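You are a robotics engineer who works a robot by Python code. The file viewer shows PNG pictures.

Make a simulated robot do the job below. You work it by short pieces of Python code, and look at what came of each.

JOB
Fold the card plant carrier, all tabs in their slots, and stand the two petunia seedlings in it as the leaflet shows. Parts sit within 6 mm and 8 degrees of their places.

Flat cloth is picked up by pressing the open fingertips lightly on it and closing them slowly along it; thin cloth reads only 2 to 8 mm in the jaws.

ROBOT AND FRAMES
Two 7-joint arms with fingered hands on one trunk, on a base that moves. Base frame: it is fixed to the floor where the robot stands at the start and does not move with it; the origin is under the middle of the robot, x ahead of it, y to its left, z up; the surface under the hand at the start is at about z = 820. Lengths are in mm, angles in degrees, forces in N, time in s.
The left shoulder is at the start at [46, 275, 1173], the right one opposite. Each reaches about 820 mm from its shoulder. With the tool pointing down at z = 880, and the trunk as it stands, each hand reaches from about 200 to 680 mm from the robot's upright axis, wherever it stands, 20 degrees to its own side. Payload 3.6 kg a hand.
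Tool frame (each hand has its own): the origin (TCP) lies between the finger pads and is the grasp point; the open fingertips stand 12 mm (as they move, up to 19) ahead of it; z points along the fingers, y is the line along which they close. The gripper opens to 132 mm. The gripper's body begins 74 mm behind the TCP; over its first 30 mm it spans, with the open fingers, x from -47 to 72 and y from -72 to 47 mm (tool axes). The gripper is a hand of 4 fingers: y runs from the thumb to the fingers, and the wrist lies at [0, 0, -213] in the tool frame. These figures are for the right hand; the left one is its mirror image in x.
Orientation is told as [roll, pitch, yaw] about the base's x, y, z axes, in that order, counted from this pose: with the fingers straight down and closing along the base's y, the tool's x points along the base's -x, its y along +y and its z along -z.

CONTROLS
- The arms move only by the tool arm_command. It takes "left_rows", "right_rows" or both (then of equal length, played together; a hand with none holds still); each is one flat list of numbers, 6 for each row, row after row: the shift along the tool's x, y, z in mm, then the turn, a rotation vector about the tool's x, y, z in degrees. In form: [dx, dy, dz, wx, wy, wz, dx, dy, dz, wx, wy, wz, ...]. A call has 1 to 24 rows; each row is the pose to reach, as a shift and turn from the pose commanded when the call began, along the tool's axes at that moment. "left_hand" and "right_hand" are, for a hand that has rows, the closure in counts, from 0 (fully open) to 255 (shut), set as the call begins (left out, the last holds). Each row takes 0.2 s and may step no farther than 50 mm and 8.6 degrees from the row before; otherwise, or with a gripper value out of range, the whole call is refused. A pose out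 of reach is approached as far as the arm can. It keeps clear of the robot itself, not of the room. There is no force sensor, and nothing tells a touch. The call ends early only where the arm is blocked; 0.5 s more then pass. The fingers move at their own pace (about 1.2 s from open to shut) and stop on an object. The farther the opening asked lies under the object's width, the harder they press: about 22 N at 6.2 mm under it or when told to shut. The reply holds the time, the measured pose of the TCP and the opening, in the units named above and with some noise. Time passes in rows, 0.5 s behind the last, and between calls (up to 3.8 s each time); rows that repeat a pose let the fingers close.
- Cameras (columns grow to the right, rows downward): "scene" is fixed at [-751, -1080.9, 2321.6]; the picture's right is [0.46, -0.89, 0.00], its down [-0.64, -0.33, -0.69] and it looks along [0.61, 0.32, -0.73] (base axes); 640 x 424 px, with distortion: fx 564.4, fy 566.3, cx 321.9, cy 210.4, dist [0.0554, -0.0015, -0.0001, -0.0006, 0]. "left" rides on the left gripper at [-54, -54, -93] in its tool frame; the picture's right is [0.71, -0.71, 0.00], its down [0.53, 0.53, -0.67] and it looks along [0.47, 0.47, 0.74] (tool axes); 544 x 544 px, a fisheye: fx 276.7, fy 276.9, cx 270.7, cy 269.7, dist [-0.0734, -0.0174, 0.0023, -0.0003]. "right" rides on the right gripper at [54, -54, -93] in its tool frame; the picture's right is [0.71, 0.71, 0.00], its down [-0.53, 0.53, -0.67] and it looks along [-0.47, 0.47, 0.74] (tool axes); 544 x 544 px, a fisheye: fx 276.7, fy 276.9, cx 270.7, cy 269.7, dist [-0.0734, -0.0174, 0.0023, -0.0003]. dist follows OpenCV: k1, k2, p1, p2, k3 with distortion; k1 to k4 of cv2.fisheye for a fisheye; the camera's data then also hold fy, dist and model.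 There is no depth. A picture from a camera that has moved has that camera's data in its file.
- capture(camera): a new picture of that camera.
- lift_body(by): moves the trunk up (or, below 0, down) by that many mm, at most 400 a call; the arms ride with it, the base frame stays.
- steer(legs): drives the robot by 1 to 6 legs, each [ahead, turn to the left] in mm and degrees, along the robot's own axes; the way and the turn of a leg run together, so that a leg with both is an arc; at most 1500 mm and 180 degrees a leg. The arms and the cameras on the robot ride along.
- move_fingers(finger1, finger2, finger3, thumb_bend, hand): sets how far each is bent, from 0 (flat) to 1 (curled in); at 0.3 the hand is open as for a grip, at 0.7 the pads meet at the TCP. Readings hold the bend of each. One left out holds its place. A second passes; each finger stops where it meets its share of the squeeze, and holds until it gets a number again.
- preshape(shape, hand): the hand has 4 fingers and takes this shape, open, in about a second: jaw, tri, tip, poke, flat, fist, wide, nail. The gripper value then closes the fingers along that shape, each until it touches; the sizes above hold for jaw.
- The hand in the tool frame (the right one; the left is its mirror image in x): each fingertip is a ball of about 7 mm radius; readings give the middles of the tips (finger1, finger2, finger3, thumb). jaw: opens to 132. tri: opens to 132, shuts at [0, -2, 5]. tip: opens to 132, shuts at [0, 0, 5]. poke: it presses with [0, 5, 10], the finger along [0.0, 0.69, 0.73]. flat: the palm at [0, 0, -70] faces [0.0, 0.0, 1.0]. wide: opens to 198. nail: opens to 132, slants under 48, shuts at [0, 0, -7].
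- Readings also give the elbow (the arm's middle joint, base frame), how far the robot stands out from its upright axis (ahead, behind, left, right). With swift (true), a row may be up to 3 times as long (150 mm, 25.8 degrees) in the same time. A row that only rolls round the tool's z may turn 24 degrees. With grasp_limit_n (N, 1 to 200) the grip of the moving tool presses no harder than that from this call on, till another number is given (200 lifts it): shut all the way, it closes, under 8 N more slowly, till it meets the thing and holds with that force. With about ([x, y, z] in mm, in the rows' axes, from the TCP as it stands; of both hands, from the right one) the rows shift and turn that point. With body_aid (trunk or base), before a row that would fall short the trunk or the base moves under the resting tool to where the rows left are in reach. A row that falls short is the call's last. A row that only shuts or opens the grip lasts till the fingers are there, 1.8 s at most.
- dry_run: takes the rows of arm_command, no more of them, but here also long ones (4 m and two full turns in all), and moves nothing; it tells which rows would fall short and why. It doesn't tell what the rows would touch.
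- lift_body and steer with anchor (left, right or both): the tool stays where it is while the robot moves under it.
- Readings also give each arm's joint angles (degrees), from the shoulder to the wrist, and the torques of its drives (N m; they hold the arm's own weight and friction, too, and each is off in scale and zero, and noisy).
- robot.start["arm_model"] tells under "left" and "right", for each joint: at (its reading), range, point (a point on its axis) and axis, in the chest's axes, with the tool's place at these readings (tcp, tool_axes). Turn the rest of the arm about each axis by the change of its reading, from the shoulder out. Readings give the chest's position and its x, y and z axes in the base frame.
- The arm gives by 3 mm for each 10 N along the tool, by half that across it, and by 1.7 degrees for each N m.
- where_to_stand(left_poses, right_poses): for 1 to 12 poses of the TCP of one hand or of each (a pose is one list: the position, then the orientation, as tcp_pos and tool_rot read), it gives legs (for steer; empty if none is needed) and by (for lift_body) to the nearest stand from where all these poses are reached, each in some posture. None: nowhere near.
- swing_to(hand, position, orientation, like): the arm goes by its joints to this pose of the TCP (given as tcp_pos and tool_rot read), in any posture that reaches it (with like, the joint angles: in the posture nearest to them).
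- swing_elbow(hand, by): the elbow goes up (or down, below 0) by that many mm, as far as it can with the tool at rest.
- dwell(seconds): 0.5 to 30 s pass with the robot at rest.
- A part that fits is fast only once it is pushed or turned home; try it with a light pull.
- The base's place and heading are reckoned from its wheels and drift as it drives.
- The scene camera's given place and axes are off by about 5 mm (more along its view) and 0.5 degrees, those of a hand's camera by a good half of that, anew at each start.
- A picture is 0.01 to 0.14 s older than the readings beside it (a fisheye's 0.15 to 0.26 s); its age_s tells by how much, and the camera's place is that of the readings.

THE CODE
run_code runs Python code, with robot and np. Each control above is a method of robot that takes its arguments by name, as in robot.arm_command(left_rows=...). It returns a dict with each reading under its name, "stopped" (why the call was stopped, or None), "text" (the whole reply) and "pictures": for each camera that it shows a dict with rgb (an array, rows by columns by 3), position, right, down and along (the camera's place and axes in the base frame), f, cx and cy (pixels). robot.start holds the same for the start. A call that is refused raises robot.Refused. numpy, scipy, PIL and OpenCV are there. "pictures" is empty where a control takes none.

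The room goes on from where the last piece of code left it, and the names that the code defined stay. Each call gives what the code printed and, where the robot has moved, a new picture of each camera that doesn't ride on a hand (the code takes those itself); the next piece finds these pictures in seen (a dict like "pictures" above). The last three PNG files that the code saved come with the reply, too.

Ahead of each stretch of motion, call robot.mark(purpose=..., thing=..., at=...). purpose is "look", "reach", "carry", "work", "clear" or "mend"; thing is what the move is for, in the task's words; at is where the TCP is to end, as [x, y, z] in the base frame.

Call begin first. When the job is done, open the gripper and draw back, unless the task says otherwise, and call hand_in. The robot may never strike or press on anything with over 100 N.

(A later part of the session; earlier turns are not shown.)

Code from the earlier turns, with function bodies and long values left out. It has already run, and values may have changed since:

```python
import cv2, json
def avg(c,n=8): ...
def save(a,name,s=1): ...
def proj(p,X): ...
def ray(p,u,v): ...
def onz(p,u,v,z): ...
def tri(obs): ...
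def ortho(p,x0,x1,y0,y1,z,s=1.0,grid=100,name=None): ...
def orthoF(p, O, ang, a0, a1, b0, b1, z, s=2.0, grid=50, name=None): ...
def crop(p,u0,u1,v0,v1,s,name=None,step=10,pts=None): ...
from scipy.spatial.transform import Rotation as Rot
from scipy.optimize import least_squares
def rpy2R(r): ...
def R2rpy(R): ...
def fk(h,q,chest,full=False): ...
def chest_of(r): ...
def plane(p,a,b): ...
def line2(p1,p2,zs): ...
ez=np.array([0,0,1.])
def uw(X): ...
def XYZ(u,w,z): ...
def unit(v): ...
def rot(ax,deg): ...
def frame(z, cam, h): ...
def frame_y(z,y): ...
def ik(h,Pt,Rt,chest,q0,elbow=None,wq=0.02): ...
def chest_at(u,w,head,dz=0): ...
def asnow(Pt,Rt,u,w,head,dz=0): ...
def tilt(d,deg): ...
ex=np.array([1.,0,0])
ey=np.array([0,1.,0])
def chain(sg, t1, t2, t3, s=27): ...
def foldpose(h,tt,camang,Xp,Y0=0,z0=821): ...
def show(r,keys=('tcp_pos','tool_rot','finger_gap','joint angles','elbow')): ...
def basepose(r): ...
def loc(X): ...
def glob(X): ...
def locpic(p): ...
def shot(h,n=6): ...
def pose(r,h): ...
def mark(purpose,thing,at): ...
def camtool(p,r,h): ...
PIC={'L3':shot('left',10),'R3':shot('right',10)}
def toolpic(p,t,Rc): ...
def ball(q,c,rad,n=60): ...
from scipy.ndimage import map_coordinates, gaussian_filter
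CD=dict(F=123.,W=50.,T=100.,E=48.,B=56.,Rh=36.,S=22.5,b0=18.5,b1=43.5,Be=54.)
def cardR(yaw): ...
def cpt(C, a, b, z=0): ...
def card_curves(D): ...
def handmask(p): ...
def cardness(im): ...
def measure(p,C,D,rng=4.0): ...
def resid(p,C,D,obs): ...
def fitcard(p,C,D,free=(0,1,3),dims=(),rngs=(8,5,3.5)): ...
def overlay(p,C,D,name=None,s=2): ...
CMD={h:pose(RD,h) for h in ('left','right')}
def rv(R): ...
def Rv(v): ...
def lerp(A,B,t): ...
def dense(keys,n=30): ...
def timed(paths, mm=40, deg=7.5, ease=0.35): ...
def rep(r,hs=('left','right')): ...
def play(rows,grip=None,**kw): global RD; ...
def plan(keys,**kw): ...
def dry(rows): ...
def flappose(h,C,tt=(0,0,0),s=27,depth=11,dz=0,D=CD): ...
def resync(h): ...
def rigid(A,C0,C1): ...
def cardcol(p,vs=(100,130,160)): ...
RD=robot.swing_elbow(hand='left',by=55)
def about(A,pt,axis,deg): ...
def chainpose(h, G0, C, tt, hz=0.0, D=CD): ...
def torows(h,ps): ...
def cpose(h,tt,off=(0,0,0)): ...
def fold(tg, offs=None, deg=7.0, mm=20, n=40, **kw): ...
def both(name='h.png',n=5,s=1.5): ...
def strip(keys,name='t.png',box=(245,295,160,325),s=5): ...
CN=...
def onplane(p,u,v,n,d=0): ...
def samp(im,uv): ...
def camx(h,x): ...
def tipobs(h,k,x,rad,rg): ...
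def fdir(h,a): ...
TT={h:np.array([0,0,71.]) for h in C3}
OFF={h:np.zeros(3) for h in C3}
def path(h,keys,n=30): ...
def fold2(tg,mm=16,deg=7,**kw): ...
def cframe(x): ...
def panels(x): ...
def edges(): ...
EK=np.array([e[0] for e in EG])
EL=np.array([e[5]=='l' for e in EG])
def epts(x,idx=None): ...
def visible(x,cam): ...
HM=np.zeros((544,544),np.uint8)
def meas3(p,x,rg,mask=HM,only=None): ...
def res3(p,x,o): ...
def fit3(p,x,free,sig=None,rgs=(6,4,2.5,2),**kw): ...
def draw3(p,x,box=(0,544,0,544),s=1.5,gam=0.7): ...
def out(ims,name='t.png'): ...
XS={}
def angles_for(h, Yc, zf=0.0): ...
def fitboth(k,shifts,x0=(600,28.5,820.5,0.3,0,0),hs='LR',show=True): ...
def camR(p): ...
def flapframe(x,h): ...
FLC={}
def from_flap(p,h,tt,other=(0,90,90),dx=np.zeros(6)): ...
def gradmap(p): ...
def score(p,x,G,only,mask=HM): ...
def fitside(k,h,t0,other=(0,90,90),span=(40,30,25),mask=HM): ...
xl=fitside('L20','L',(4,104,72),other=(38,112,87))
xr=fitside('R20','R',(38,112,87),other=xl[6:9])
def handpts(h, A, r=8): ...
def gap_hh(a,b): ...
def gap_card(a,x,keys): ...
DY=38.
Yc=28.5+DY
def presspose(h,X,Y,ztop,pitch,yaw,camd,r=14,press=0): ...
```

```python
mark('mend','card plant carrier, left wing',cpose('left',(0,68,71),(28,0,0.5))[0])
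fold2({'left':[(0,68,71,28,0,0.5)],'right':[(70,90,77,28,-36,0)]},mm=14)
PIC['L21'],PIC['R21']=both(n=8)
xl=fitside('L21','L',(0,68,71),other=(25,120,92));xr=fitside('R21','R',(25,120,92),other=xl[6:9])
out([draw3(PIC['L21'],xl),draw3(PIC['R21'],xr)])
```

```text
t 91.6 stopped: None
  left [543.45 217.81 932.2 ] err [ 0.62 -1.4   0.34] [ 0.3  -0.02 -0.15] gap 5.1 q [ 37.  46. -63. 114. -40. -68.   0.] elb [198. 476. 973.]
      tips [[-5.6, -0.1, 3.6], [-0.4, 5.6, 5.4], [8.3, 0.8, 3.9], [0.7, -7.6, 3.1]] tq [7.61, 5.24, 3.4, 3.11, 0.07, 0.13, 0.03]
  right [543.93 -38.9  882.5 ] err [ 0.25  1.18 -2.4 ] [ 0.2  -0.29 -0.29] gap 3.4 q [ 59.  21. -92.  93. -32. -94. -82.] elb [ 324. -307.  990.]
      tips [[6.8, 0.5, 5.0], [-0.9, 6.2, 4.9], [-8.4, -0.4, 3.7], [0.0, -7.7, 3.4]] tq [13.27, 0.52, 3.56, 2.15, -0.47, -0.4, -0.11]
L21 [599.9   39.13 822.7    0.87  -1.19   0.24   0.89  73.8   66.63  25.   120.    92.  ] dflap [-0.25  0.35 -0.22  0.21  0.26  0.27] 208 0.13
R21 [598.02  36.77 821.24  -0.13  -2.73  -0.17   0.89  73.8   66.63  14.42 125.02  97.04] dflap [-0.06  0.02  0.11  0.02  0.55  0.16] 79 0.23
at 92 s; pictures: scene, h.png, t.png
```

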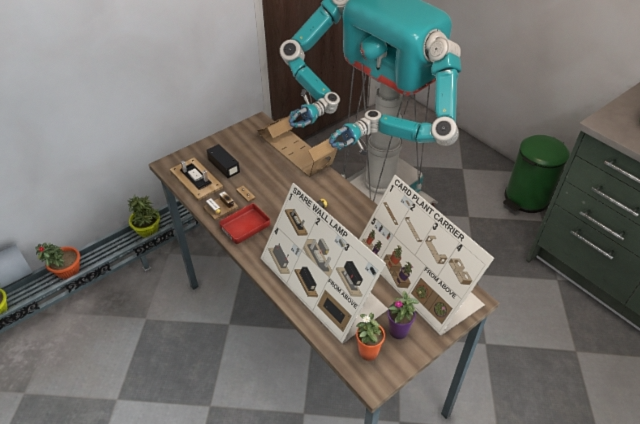

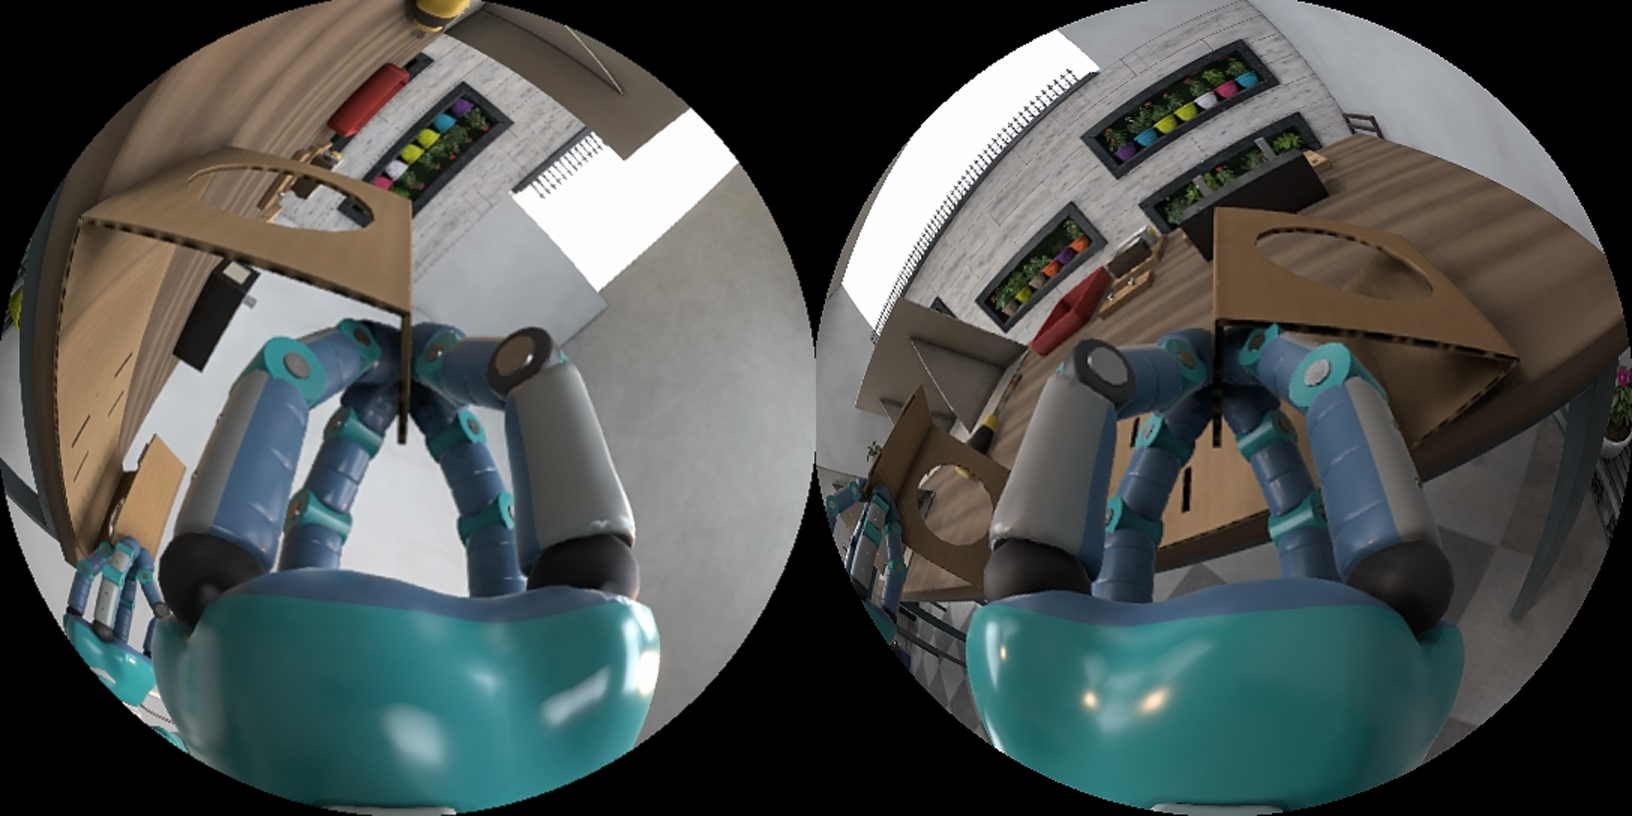

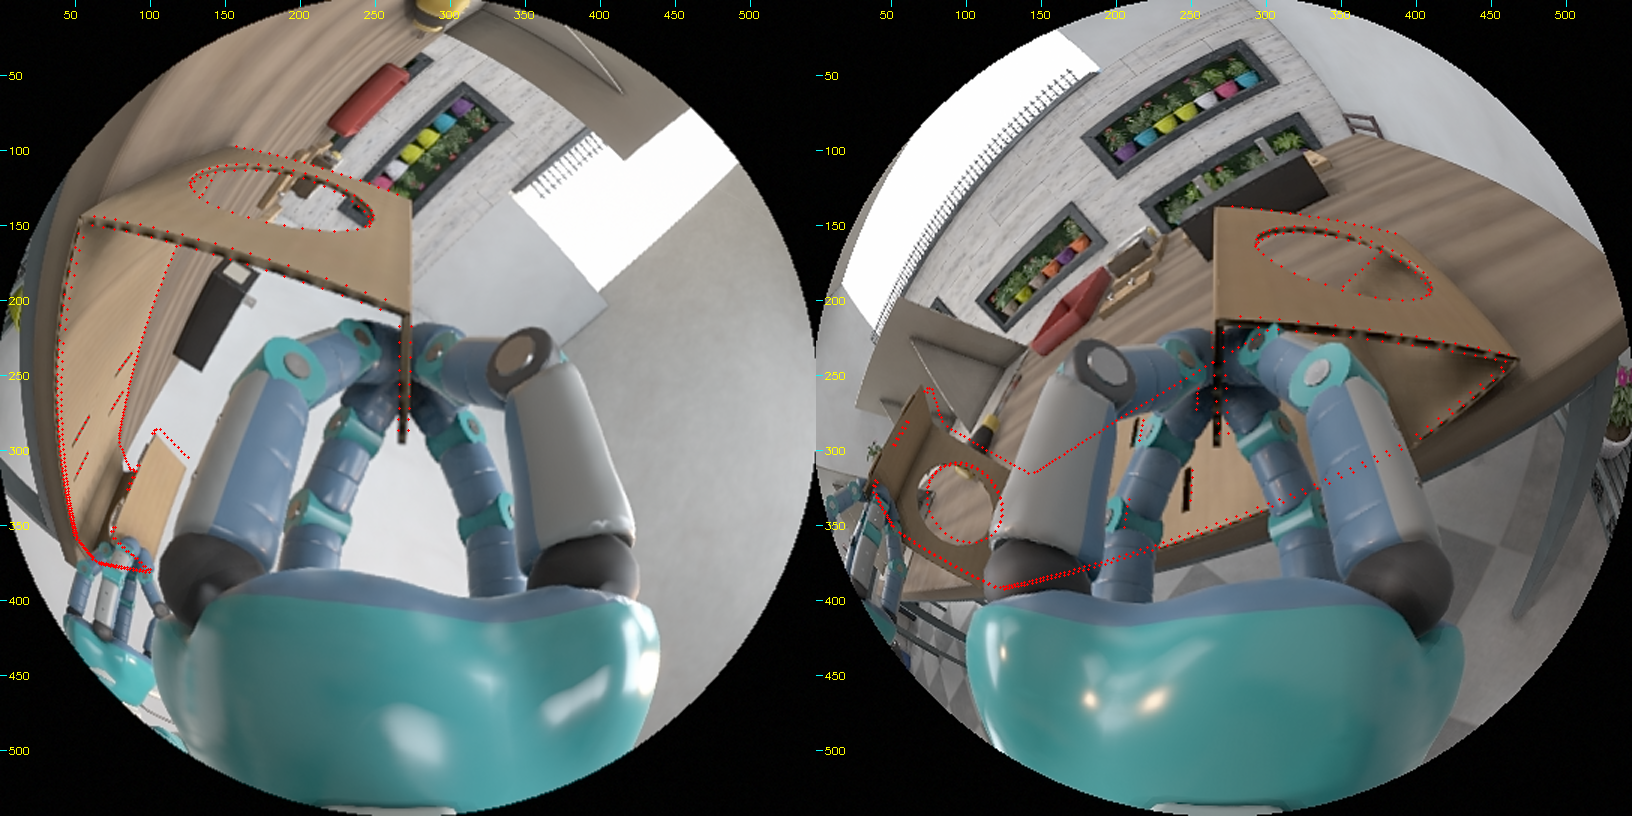

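```python
Yc=39.;xc=np.r_[600,Yc,821.5,0.4,0,0,0,72,69,15,125,97]
PP=presspose('left',597,Yc+88,824,52,-12,ez);print(PP[0])
A0=CMD['left']
K=[(A0[0]+[-24,0,2],A0[1]),(np.array([508,160,930.]),lerp(A0,PP,0.45)[1]),(np.array([555,134,885.]),lerp(A0,PP,0.9)[1]),(PP[0]+[0,0,10],PP[1])]
def smooth(ps,w=8):
    n=len(ps);o=[]
    for i in range(n):
        k=min(w,i,n-1-i);o.append((np.mean([p[0] for p in ps[i-k:i+k+1]],0),Rot.from_matrix([p[1] for p in ps[i-k:i+k+1]]).mean().as_matrix()))
    return o
rowsL=timed({'left':smooth(dense(K))},mm=26,deg=8)
for A in rowsL['left']:
    a=handpts('left',A,20);print(A[0],round(gap_card(a,xc,['LT','LE','LW'])),round(gap_card(a,xc,['F'])),round(gap_hh(a,handpts('right',CMD['right']))))
a=handpts('left',PP,14)
for tt in [(70,90,77),(100,65,78),(125,40,85),(105,70,95),(90,90,90)]:
    x=np.r_[xc[:9],tt];print(tt,round(gap_hh(a,handpts('right',cpose('right',tt,(28,Yc-28.5,0))))),round(gap_card(a,x,['RT','RE'])))
dry({'left':[K[0]]+rowsL['left']+[PP]})
```

```text
[601.62 126.02 841.03]
[518.36 216.64 933.69] 13 98 171
[517.34 211.11 933.33] 12 97 167
[516.   203.73 932.85] 10 96 162
[514.65 196.36 932.37] 10 95 158
[513.3  188.99 931.89] 10 94 154
[511.95 181.62 931.41] 12 93 152
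[510.69 174.3  930.86] 18 91 149
[510.68 167.69 929.43] 23 89 147
[512.25 161.99 926.88] 27 85 142
[515.39 157.2  923.21] 32 80 134
[520.13 153.33 918.39] 32 73 128
[525.95 150.07 912.81] 26 66 122
[531.8  146.83 907.21] 21 59 117
[537.65 143.6  901.61] 18 53 112
[543.55 140.36 895.98] 14 47 108
[550.46 137.06 889.68] 14 42 105
[560.17 133.59 881.52] 18 35 101
[578.9  129.91 867.59] 16 23 100
[594.39 127.26 856.3 ] 19 13 103
[601.62 126.02 851.03] 15 8 100
(70, 90, 77) 55 72
(100, 65, 78) 38 51
(125, 40, 85) 26 40
(105, 70, 95) 42 60
(90, 90, 90) 55 73
every row is in reach
left fingertips at the last pose, as now bent (base frame): [[842.0, -219.0, 840.0], [847.0, -223.0, 834.0], [855.0, -217.0, 834.0], [848.0, -211.0, 841.0]]
at 92 s; pictures: scene
```

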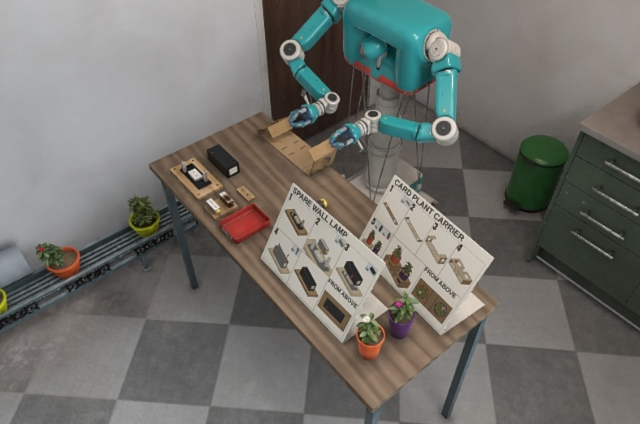

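```python
mark('reach','card plant carrier, floor (to hold it down)',PP[0])
play({'left':[A0,A0,(A0[0]+[-5,0,0],A0[1]),(A0[0]+[-17,0,1],A0[1]),K[0]]},grip={'left':185})
PIC['L22'],PIC['R22']=both(n=6)
HM2=cv2.dilate(HM,np.ones((9,31),np.uint8))
x,n,e=fit3(PIC['L22'],np.r_[XS['L21'][:9],15,125,97],range(9),only=['F','LW','LT','LE'],rgs=(9,6,4,2.5,2),mask=HM2);print(x,n,e)
xr=fitside('R22','R',(15,125,97),other=x[6:9])
out([draw3(PIC['L22'],x),draw3(PIC['R22'],xr)])
```

```text
t 93.9 stopped: None
  left [519.05 220.29 933.2 ] err [ 0.23  1.07 -0.66] [ 0.3   0.11 -0.15] gap 36.2 q [ 35.  47. -64. 119. -42. -70.  -1.] elb [191. 482. 971.]
      tips [[-24.9, 0.5, 4.8], [-0.2, 25.0, 5.2], [25.6, 0.5, 4.4], [0.1, -25.3, 5.1]] tq [9.0, 5.73, 4.25, 3.45, -0.59, -0.16, -0.04]
[598.61  41.99 821.43   0.58  -1.41   0.46   0.36  76.55  42.63  15.   125.    97.  ] 165 0.15218030386859954
R22 [595.16  36.42 823.41   1.04  -1.98   1.12   0.36  76.55  42.63  15.   125.7   96.75] dflap [-0.04 -1.06  0.58 -0.23  1.81  1.18] 80 0.16
at 94 s; pictures: scene, h.png, t.png
```

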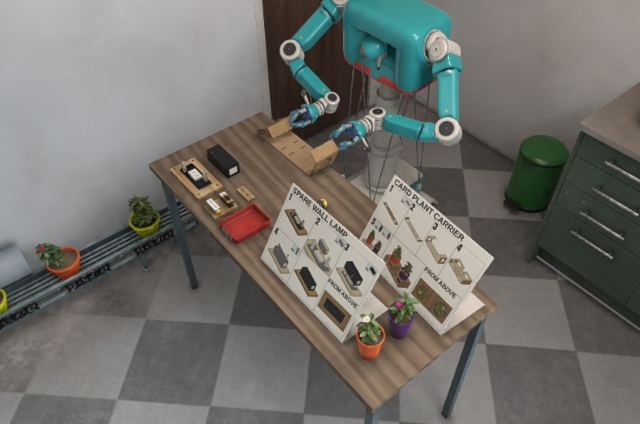

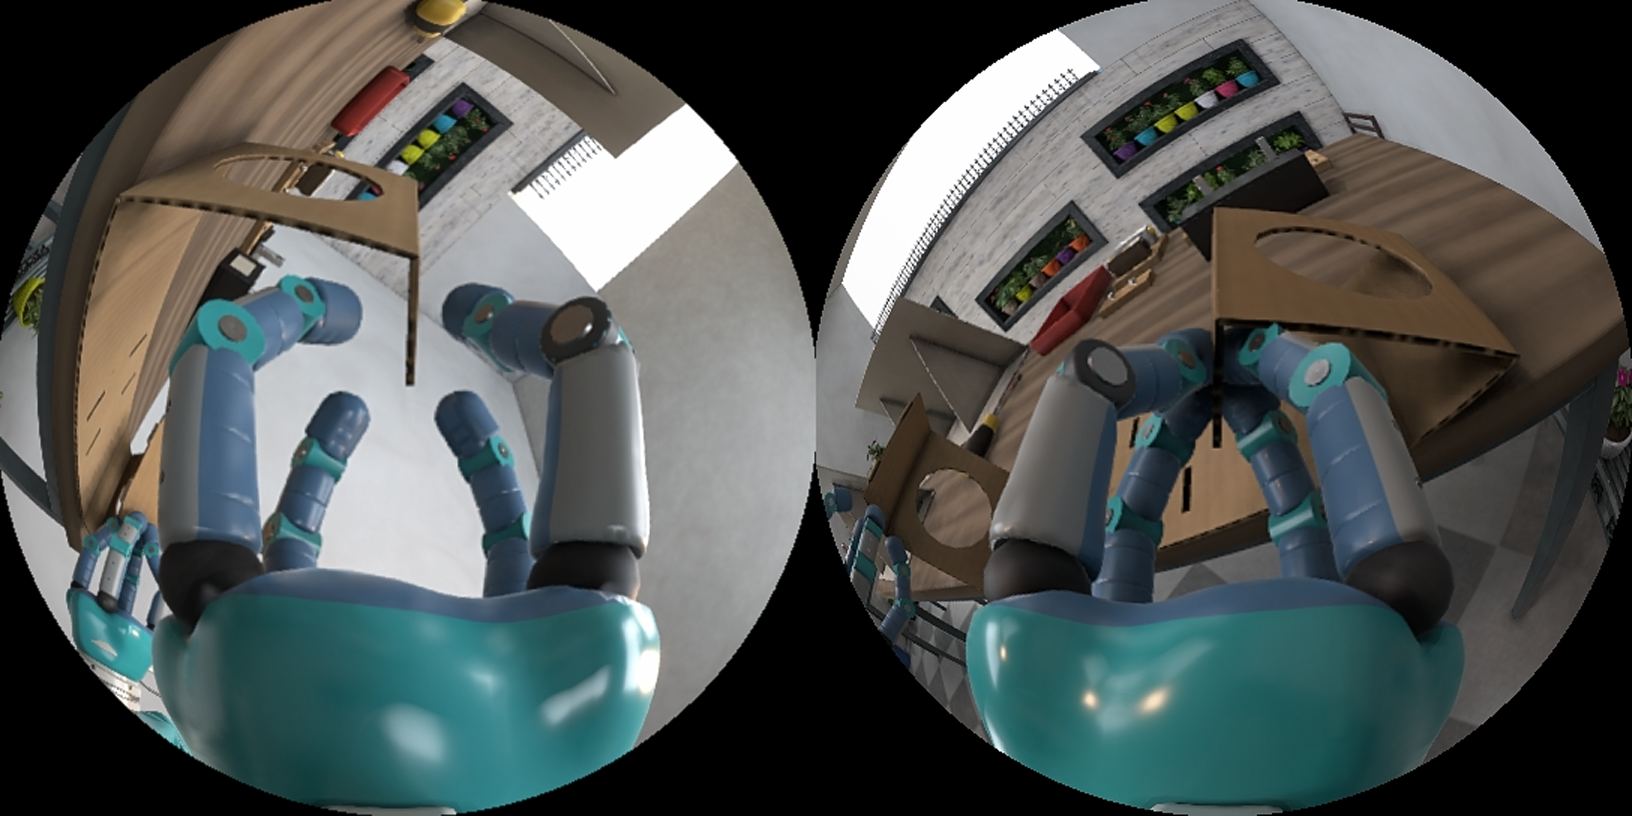

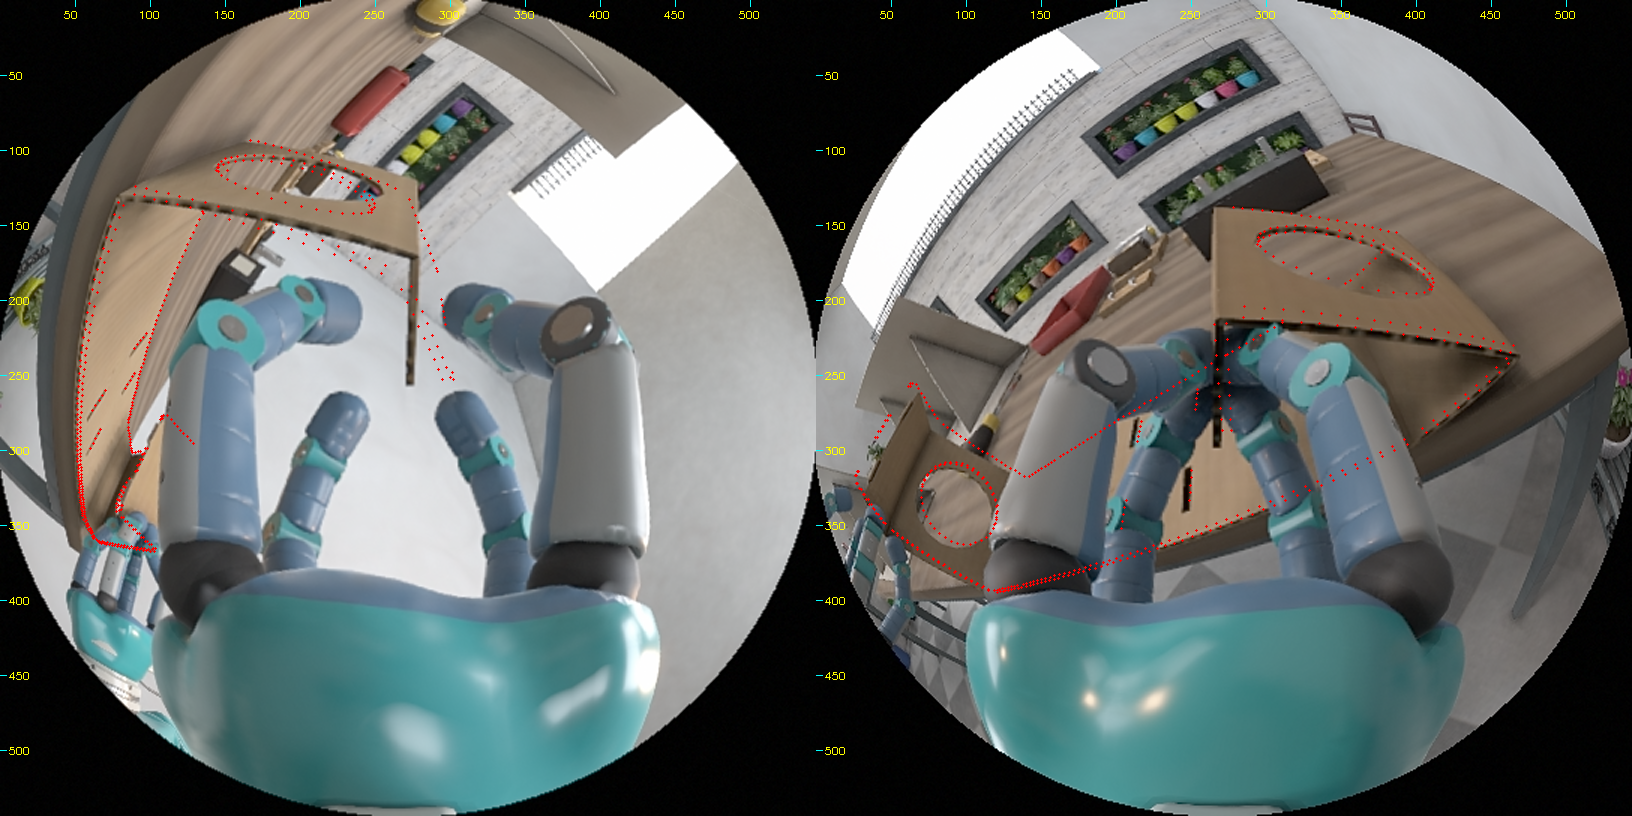

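```python
play(rowsL,grip={'left':225})
tq0=np.array(RD['left_joint torques'])
play({'left':[(PP[0]+[0,0,z],PP[1]) for z in (5,1,-2,-3.5)]})
print(np.array(RD['left_joint torques'])-tq0)
PIC['L23'],PIC['R23']=both(n=6)
xr=fitside('R23','R',(18,123,96),other=(0,71,72))
out([draw3(PIC['L23'],xr),draw3(PIC['R23'],xr)])
```

```text
t 99.2 stopped: None
  left [601.88 125.19 850.8 ] err [ 0.26 -0.83 -0.23] [ 0.14 -0.   -0.21] gap 15.2 q [ 104.   28. -128.   87.   51.  -29. -123.] elb [ 344.  307. 1229.]
      tips [[-13.9, -0.3, 5.1], [0.1, 14.6, 4.7], [15.4, 0.2, 5.5], [-0.7, -14.7, 5.4]] tq [14.1, 6.32, 3.55, -1.59, -0.15, -0.16, -0.05]
t 100.5 stopped: None
  left [600.63 125.2  839.5 ] err [-0.99 -0.81  1.97] [-0.   -0.25 -0.24] gap 15.4 q [ 102.   28. -128.   86.   49.  -29. -122.] elb [ 345.  304. 1218.]
      tips [[-13.9, -0.3, 5.1], [0.5, 13.5, 4.9], [13.0, 0.3, 3.9], [-0.7, -14.7, 5.4]] tq [10.49, 4.09, 1.85, -0.6, 0.26, 0.01, -0.08]
[-3.61 -2.23 -1.7   0.99  0.41  0.17 -0.03]
R23 [595.43  37.61 820.58   0.01  -2.6    0.74   0.    71.    72.    14.81 124.75  99.35] dflap [-1.47 -0.02  0.39 -2.39  1.49  0.2 ] 80 0.4
at 100 s; pictures: scene, h.png, t.png
```

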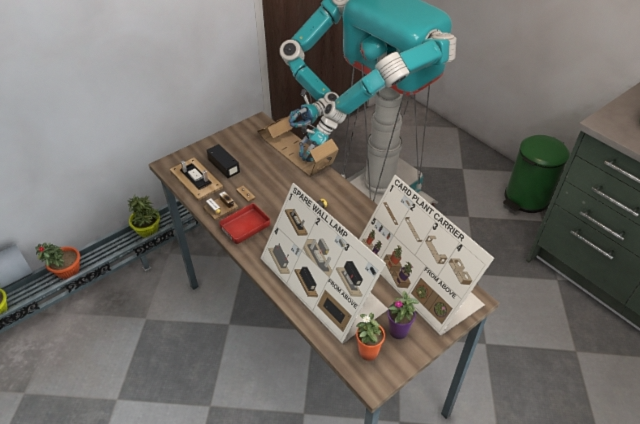

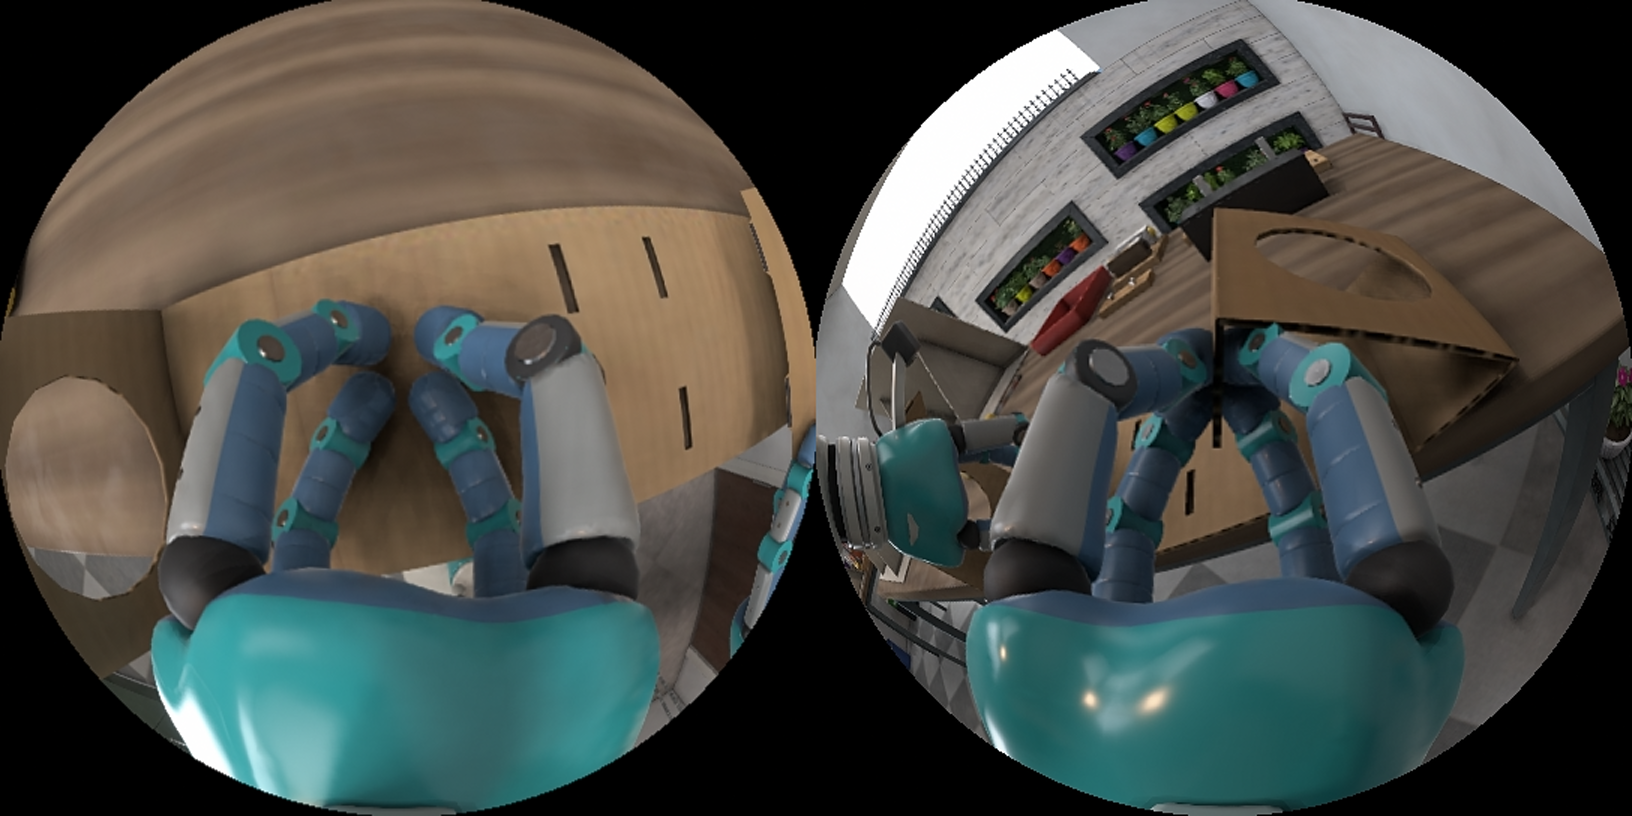

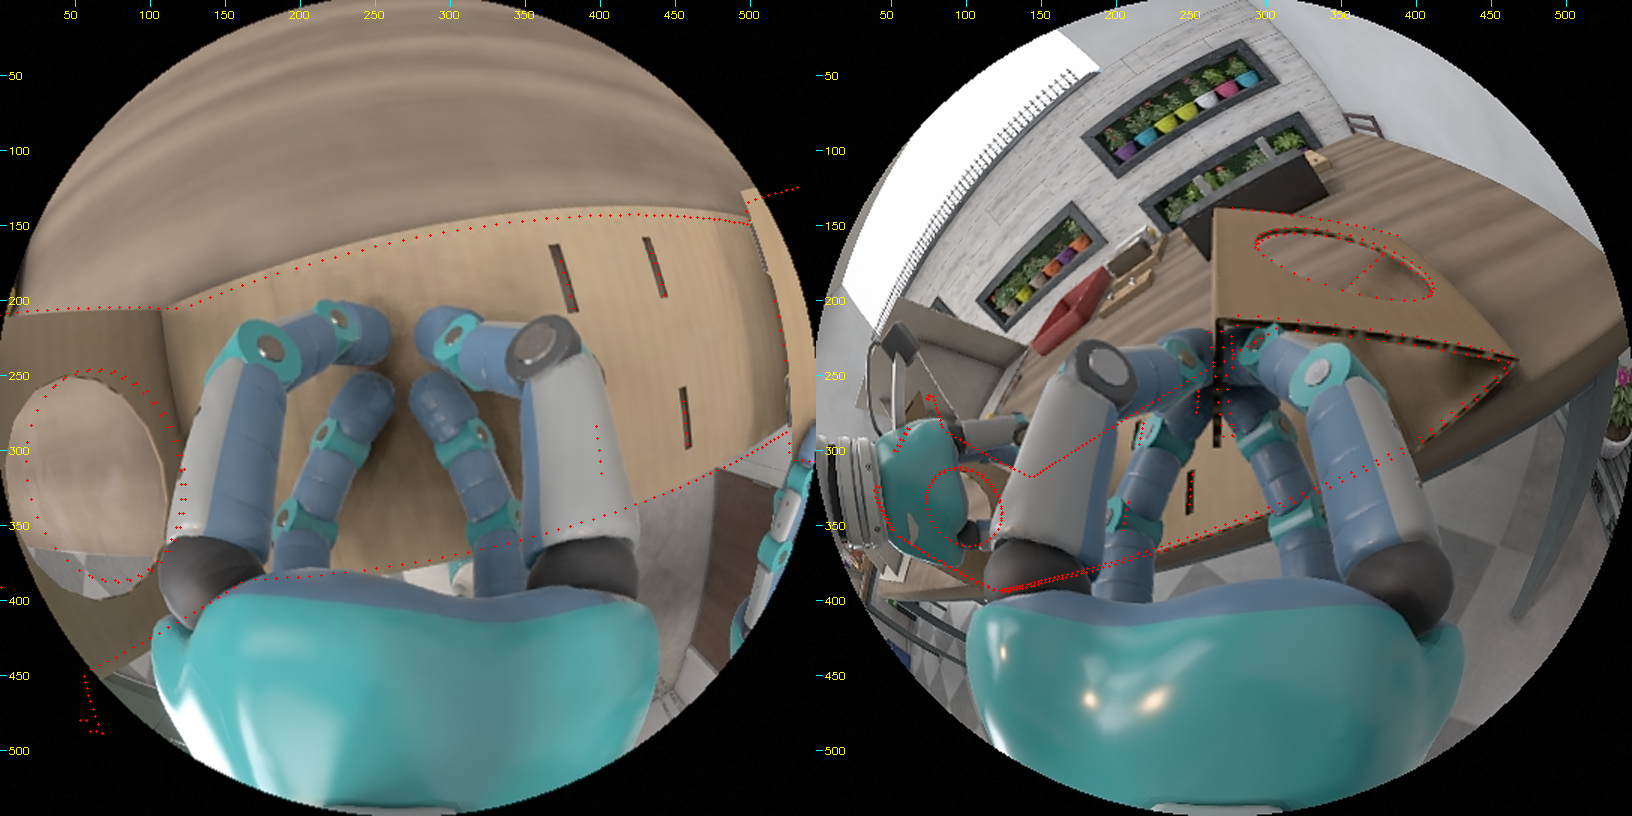

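```python
mark('work','card plant carrier, right wall and tabs',cpose('right',(90,90,90),(28,10.6,0))[0])
pr=path('right',[(70,90,77,28,8,0),(100,65,78,28,10.6,0),(122,42,85,28,10.6,0)])
n=len(pr);pl=[(PP[0]+[0,0,-3.5-1.5*min(1,i/10)],PP[1]) for i in range(n)]
play(timed({'left':pl,'right':pr},mm=15,deg=7))
PIC['L24'],PIC['R24']=both(n=6)
xr=fitside('R24','R',(122,42,85),other=(0,71,72),span=(0,20,12))
out([draw3(PIC['L24'],xr),draw3(PIC['R24'],xr)])
```

```text
t 102.6 stopped: None
  left [602.01 125.15 839.5 ] err [ 0.4  -0.87  3.47] [ 0.06 -0.33 -0.24] gap 15.3 q [ 102.   28. -128.   85.   48.  -29. -122.] elb [ 343.  305. 1220.]
      tips [[-13.9, -0.3, 5.1], [-0.6, 13.2, 5.3], [11.7, -0.6, 3.8], [-0.7, -14.7, 5.4]] tq [9.21, 3.46, 1.5, 0.3, 0.4, 0.25, -0.05]
  right [543.89  47.3  870.2 ] err [ 0.39 -0.56 -1.23] [ 0.3  -0.46 -0.15] gap 3.2 q [ 63.   4. -94.  74. -27. -92. -92.] elb [ 314. -216.  991.]
      tips [[6.8, 0.5, 5.0], [-0.9, 6.2, 4.9], [-8.4, -0.4, 3.7], [-0.1, -7.7, 4.8]] tq [15.24, -1.82, 3.89, 2.8, -0.97, 0.37, -0.15]
R24 [597.05  39.51 825.93   1.69  -1.65  -0.66   0.    71.    72.   116.46  51.23  77.52] dflap [-1.31  0.34  0.04  4.35  0.39  1.74] 119 0.2
at 103 s; pictures: scene, h.png, t.png
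```

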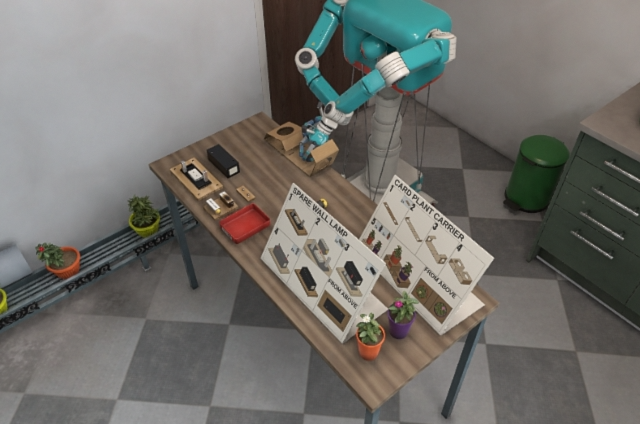

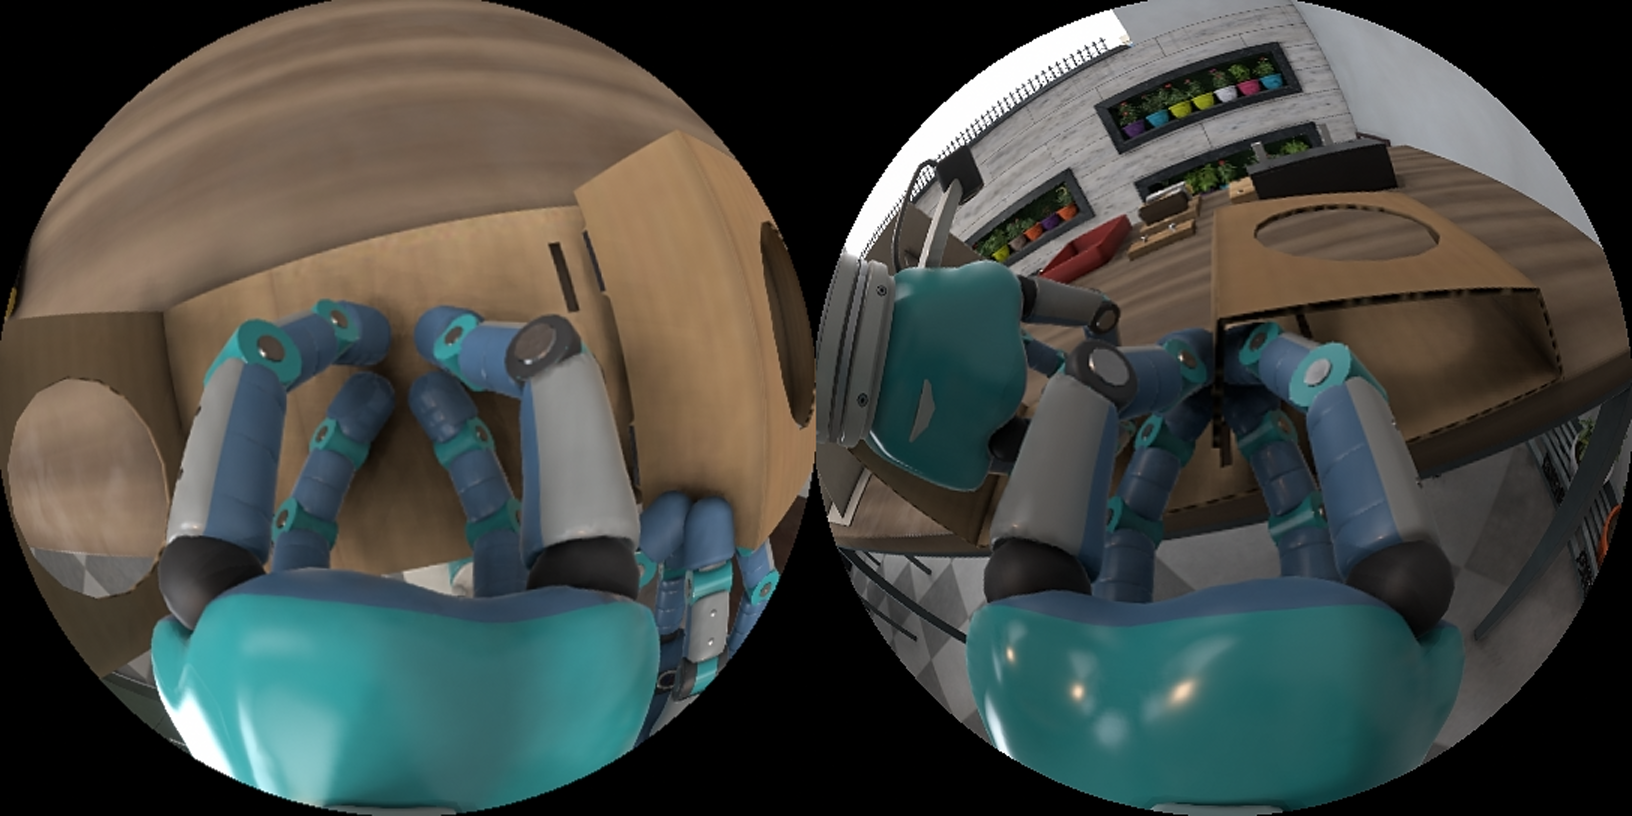

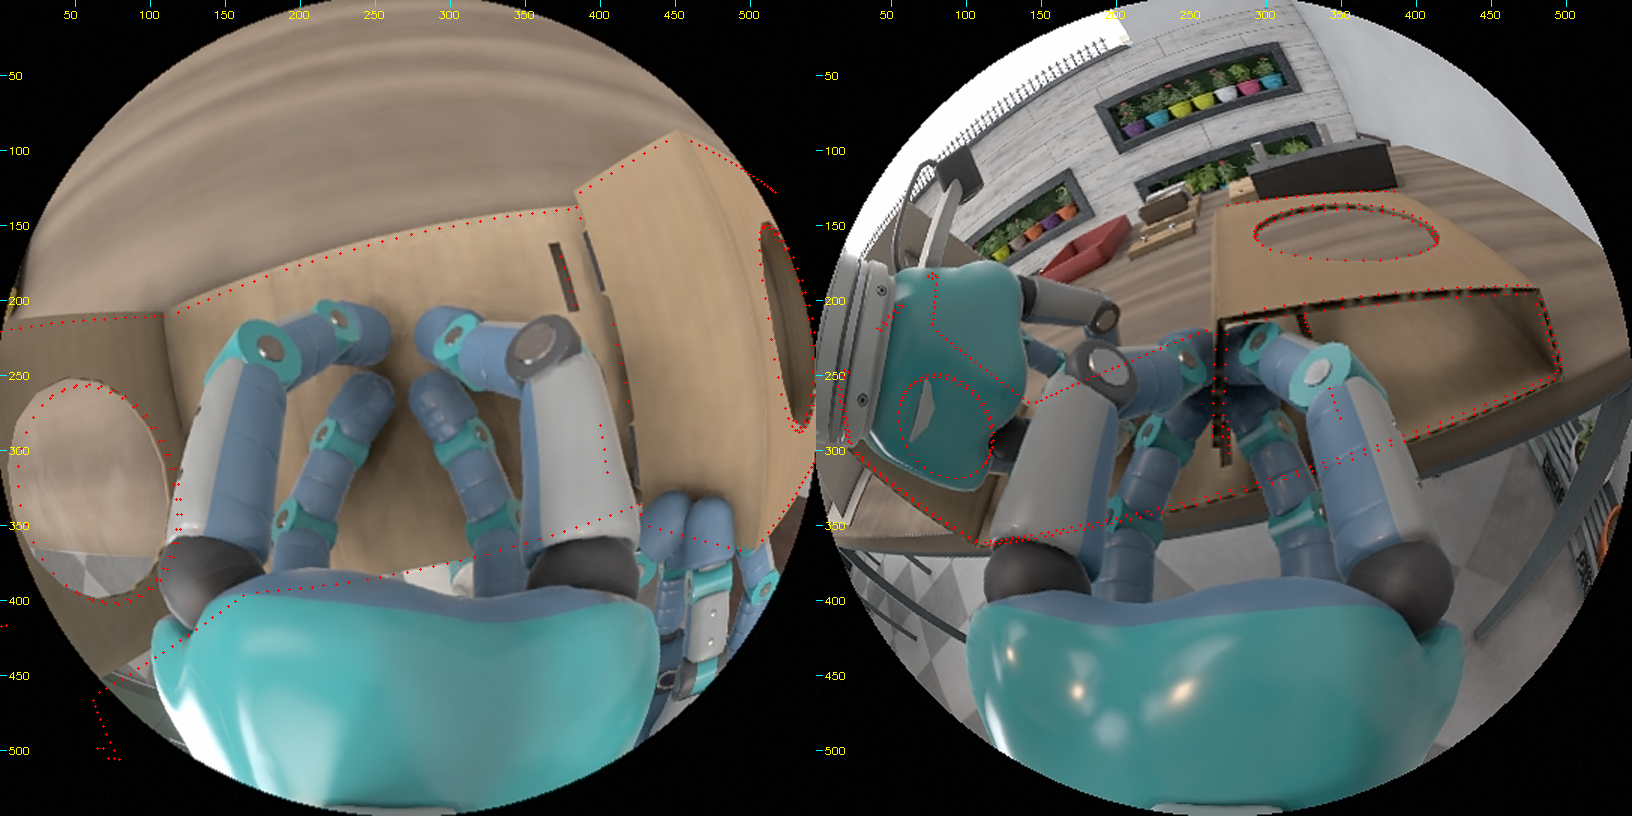

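```python
fold2({'right':[(105,68,90,28,10.6,3),(90,90,90,28,10.6,8)]},mm=12,deg=6)
PIC['L25'],PIC['R25']=both(n=8)
xr=fitside('R25','R',(90,86,94),other=(0,71,72),span=(0,12,12))
out([draw3(PIC['L25'],xr),draw3(PIC['R25'],xr)])
out([crop(PIC['L25'],400,520,120,340,5),crop(dict(rgb=255*(PIC['R25']['rgb']/255)**.55),210,330,190,410,5)],'t2.png')
```

```text
t 104.3 stopped: None
  right [544.62  17.93 855.6 ] err [ 0.98  1.19 -2.29] [ 0.   -0.28  0.03] gap 3.2 q [  65.    8. -100.   78.  -24.  -94. -107.] elb [ 326. -234. 1002.]
      tips [[6.8, 0.5, 5.0], [-0.9, 6.2, 4.9], [-8.4, -0.4, 3.7], [-0.1, -7.7, 4.8]] tq [13.87, 0.41, 4.03, 1.06, -0.61, -0.67, -0.08]
R25 [598.23  42.07 809.49   0.1   -6.4   -0.22   0.    71.    72.    80.86  88.85  97.86] dflap [-1.39  0.47  0.46 -1.59  0.68 -0.26] 109 0.37
at 104 s; pictures: scene, h.png, t.png, t2.png
```

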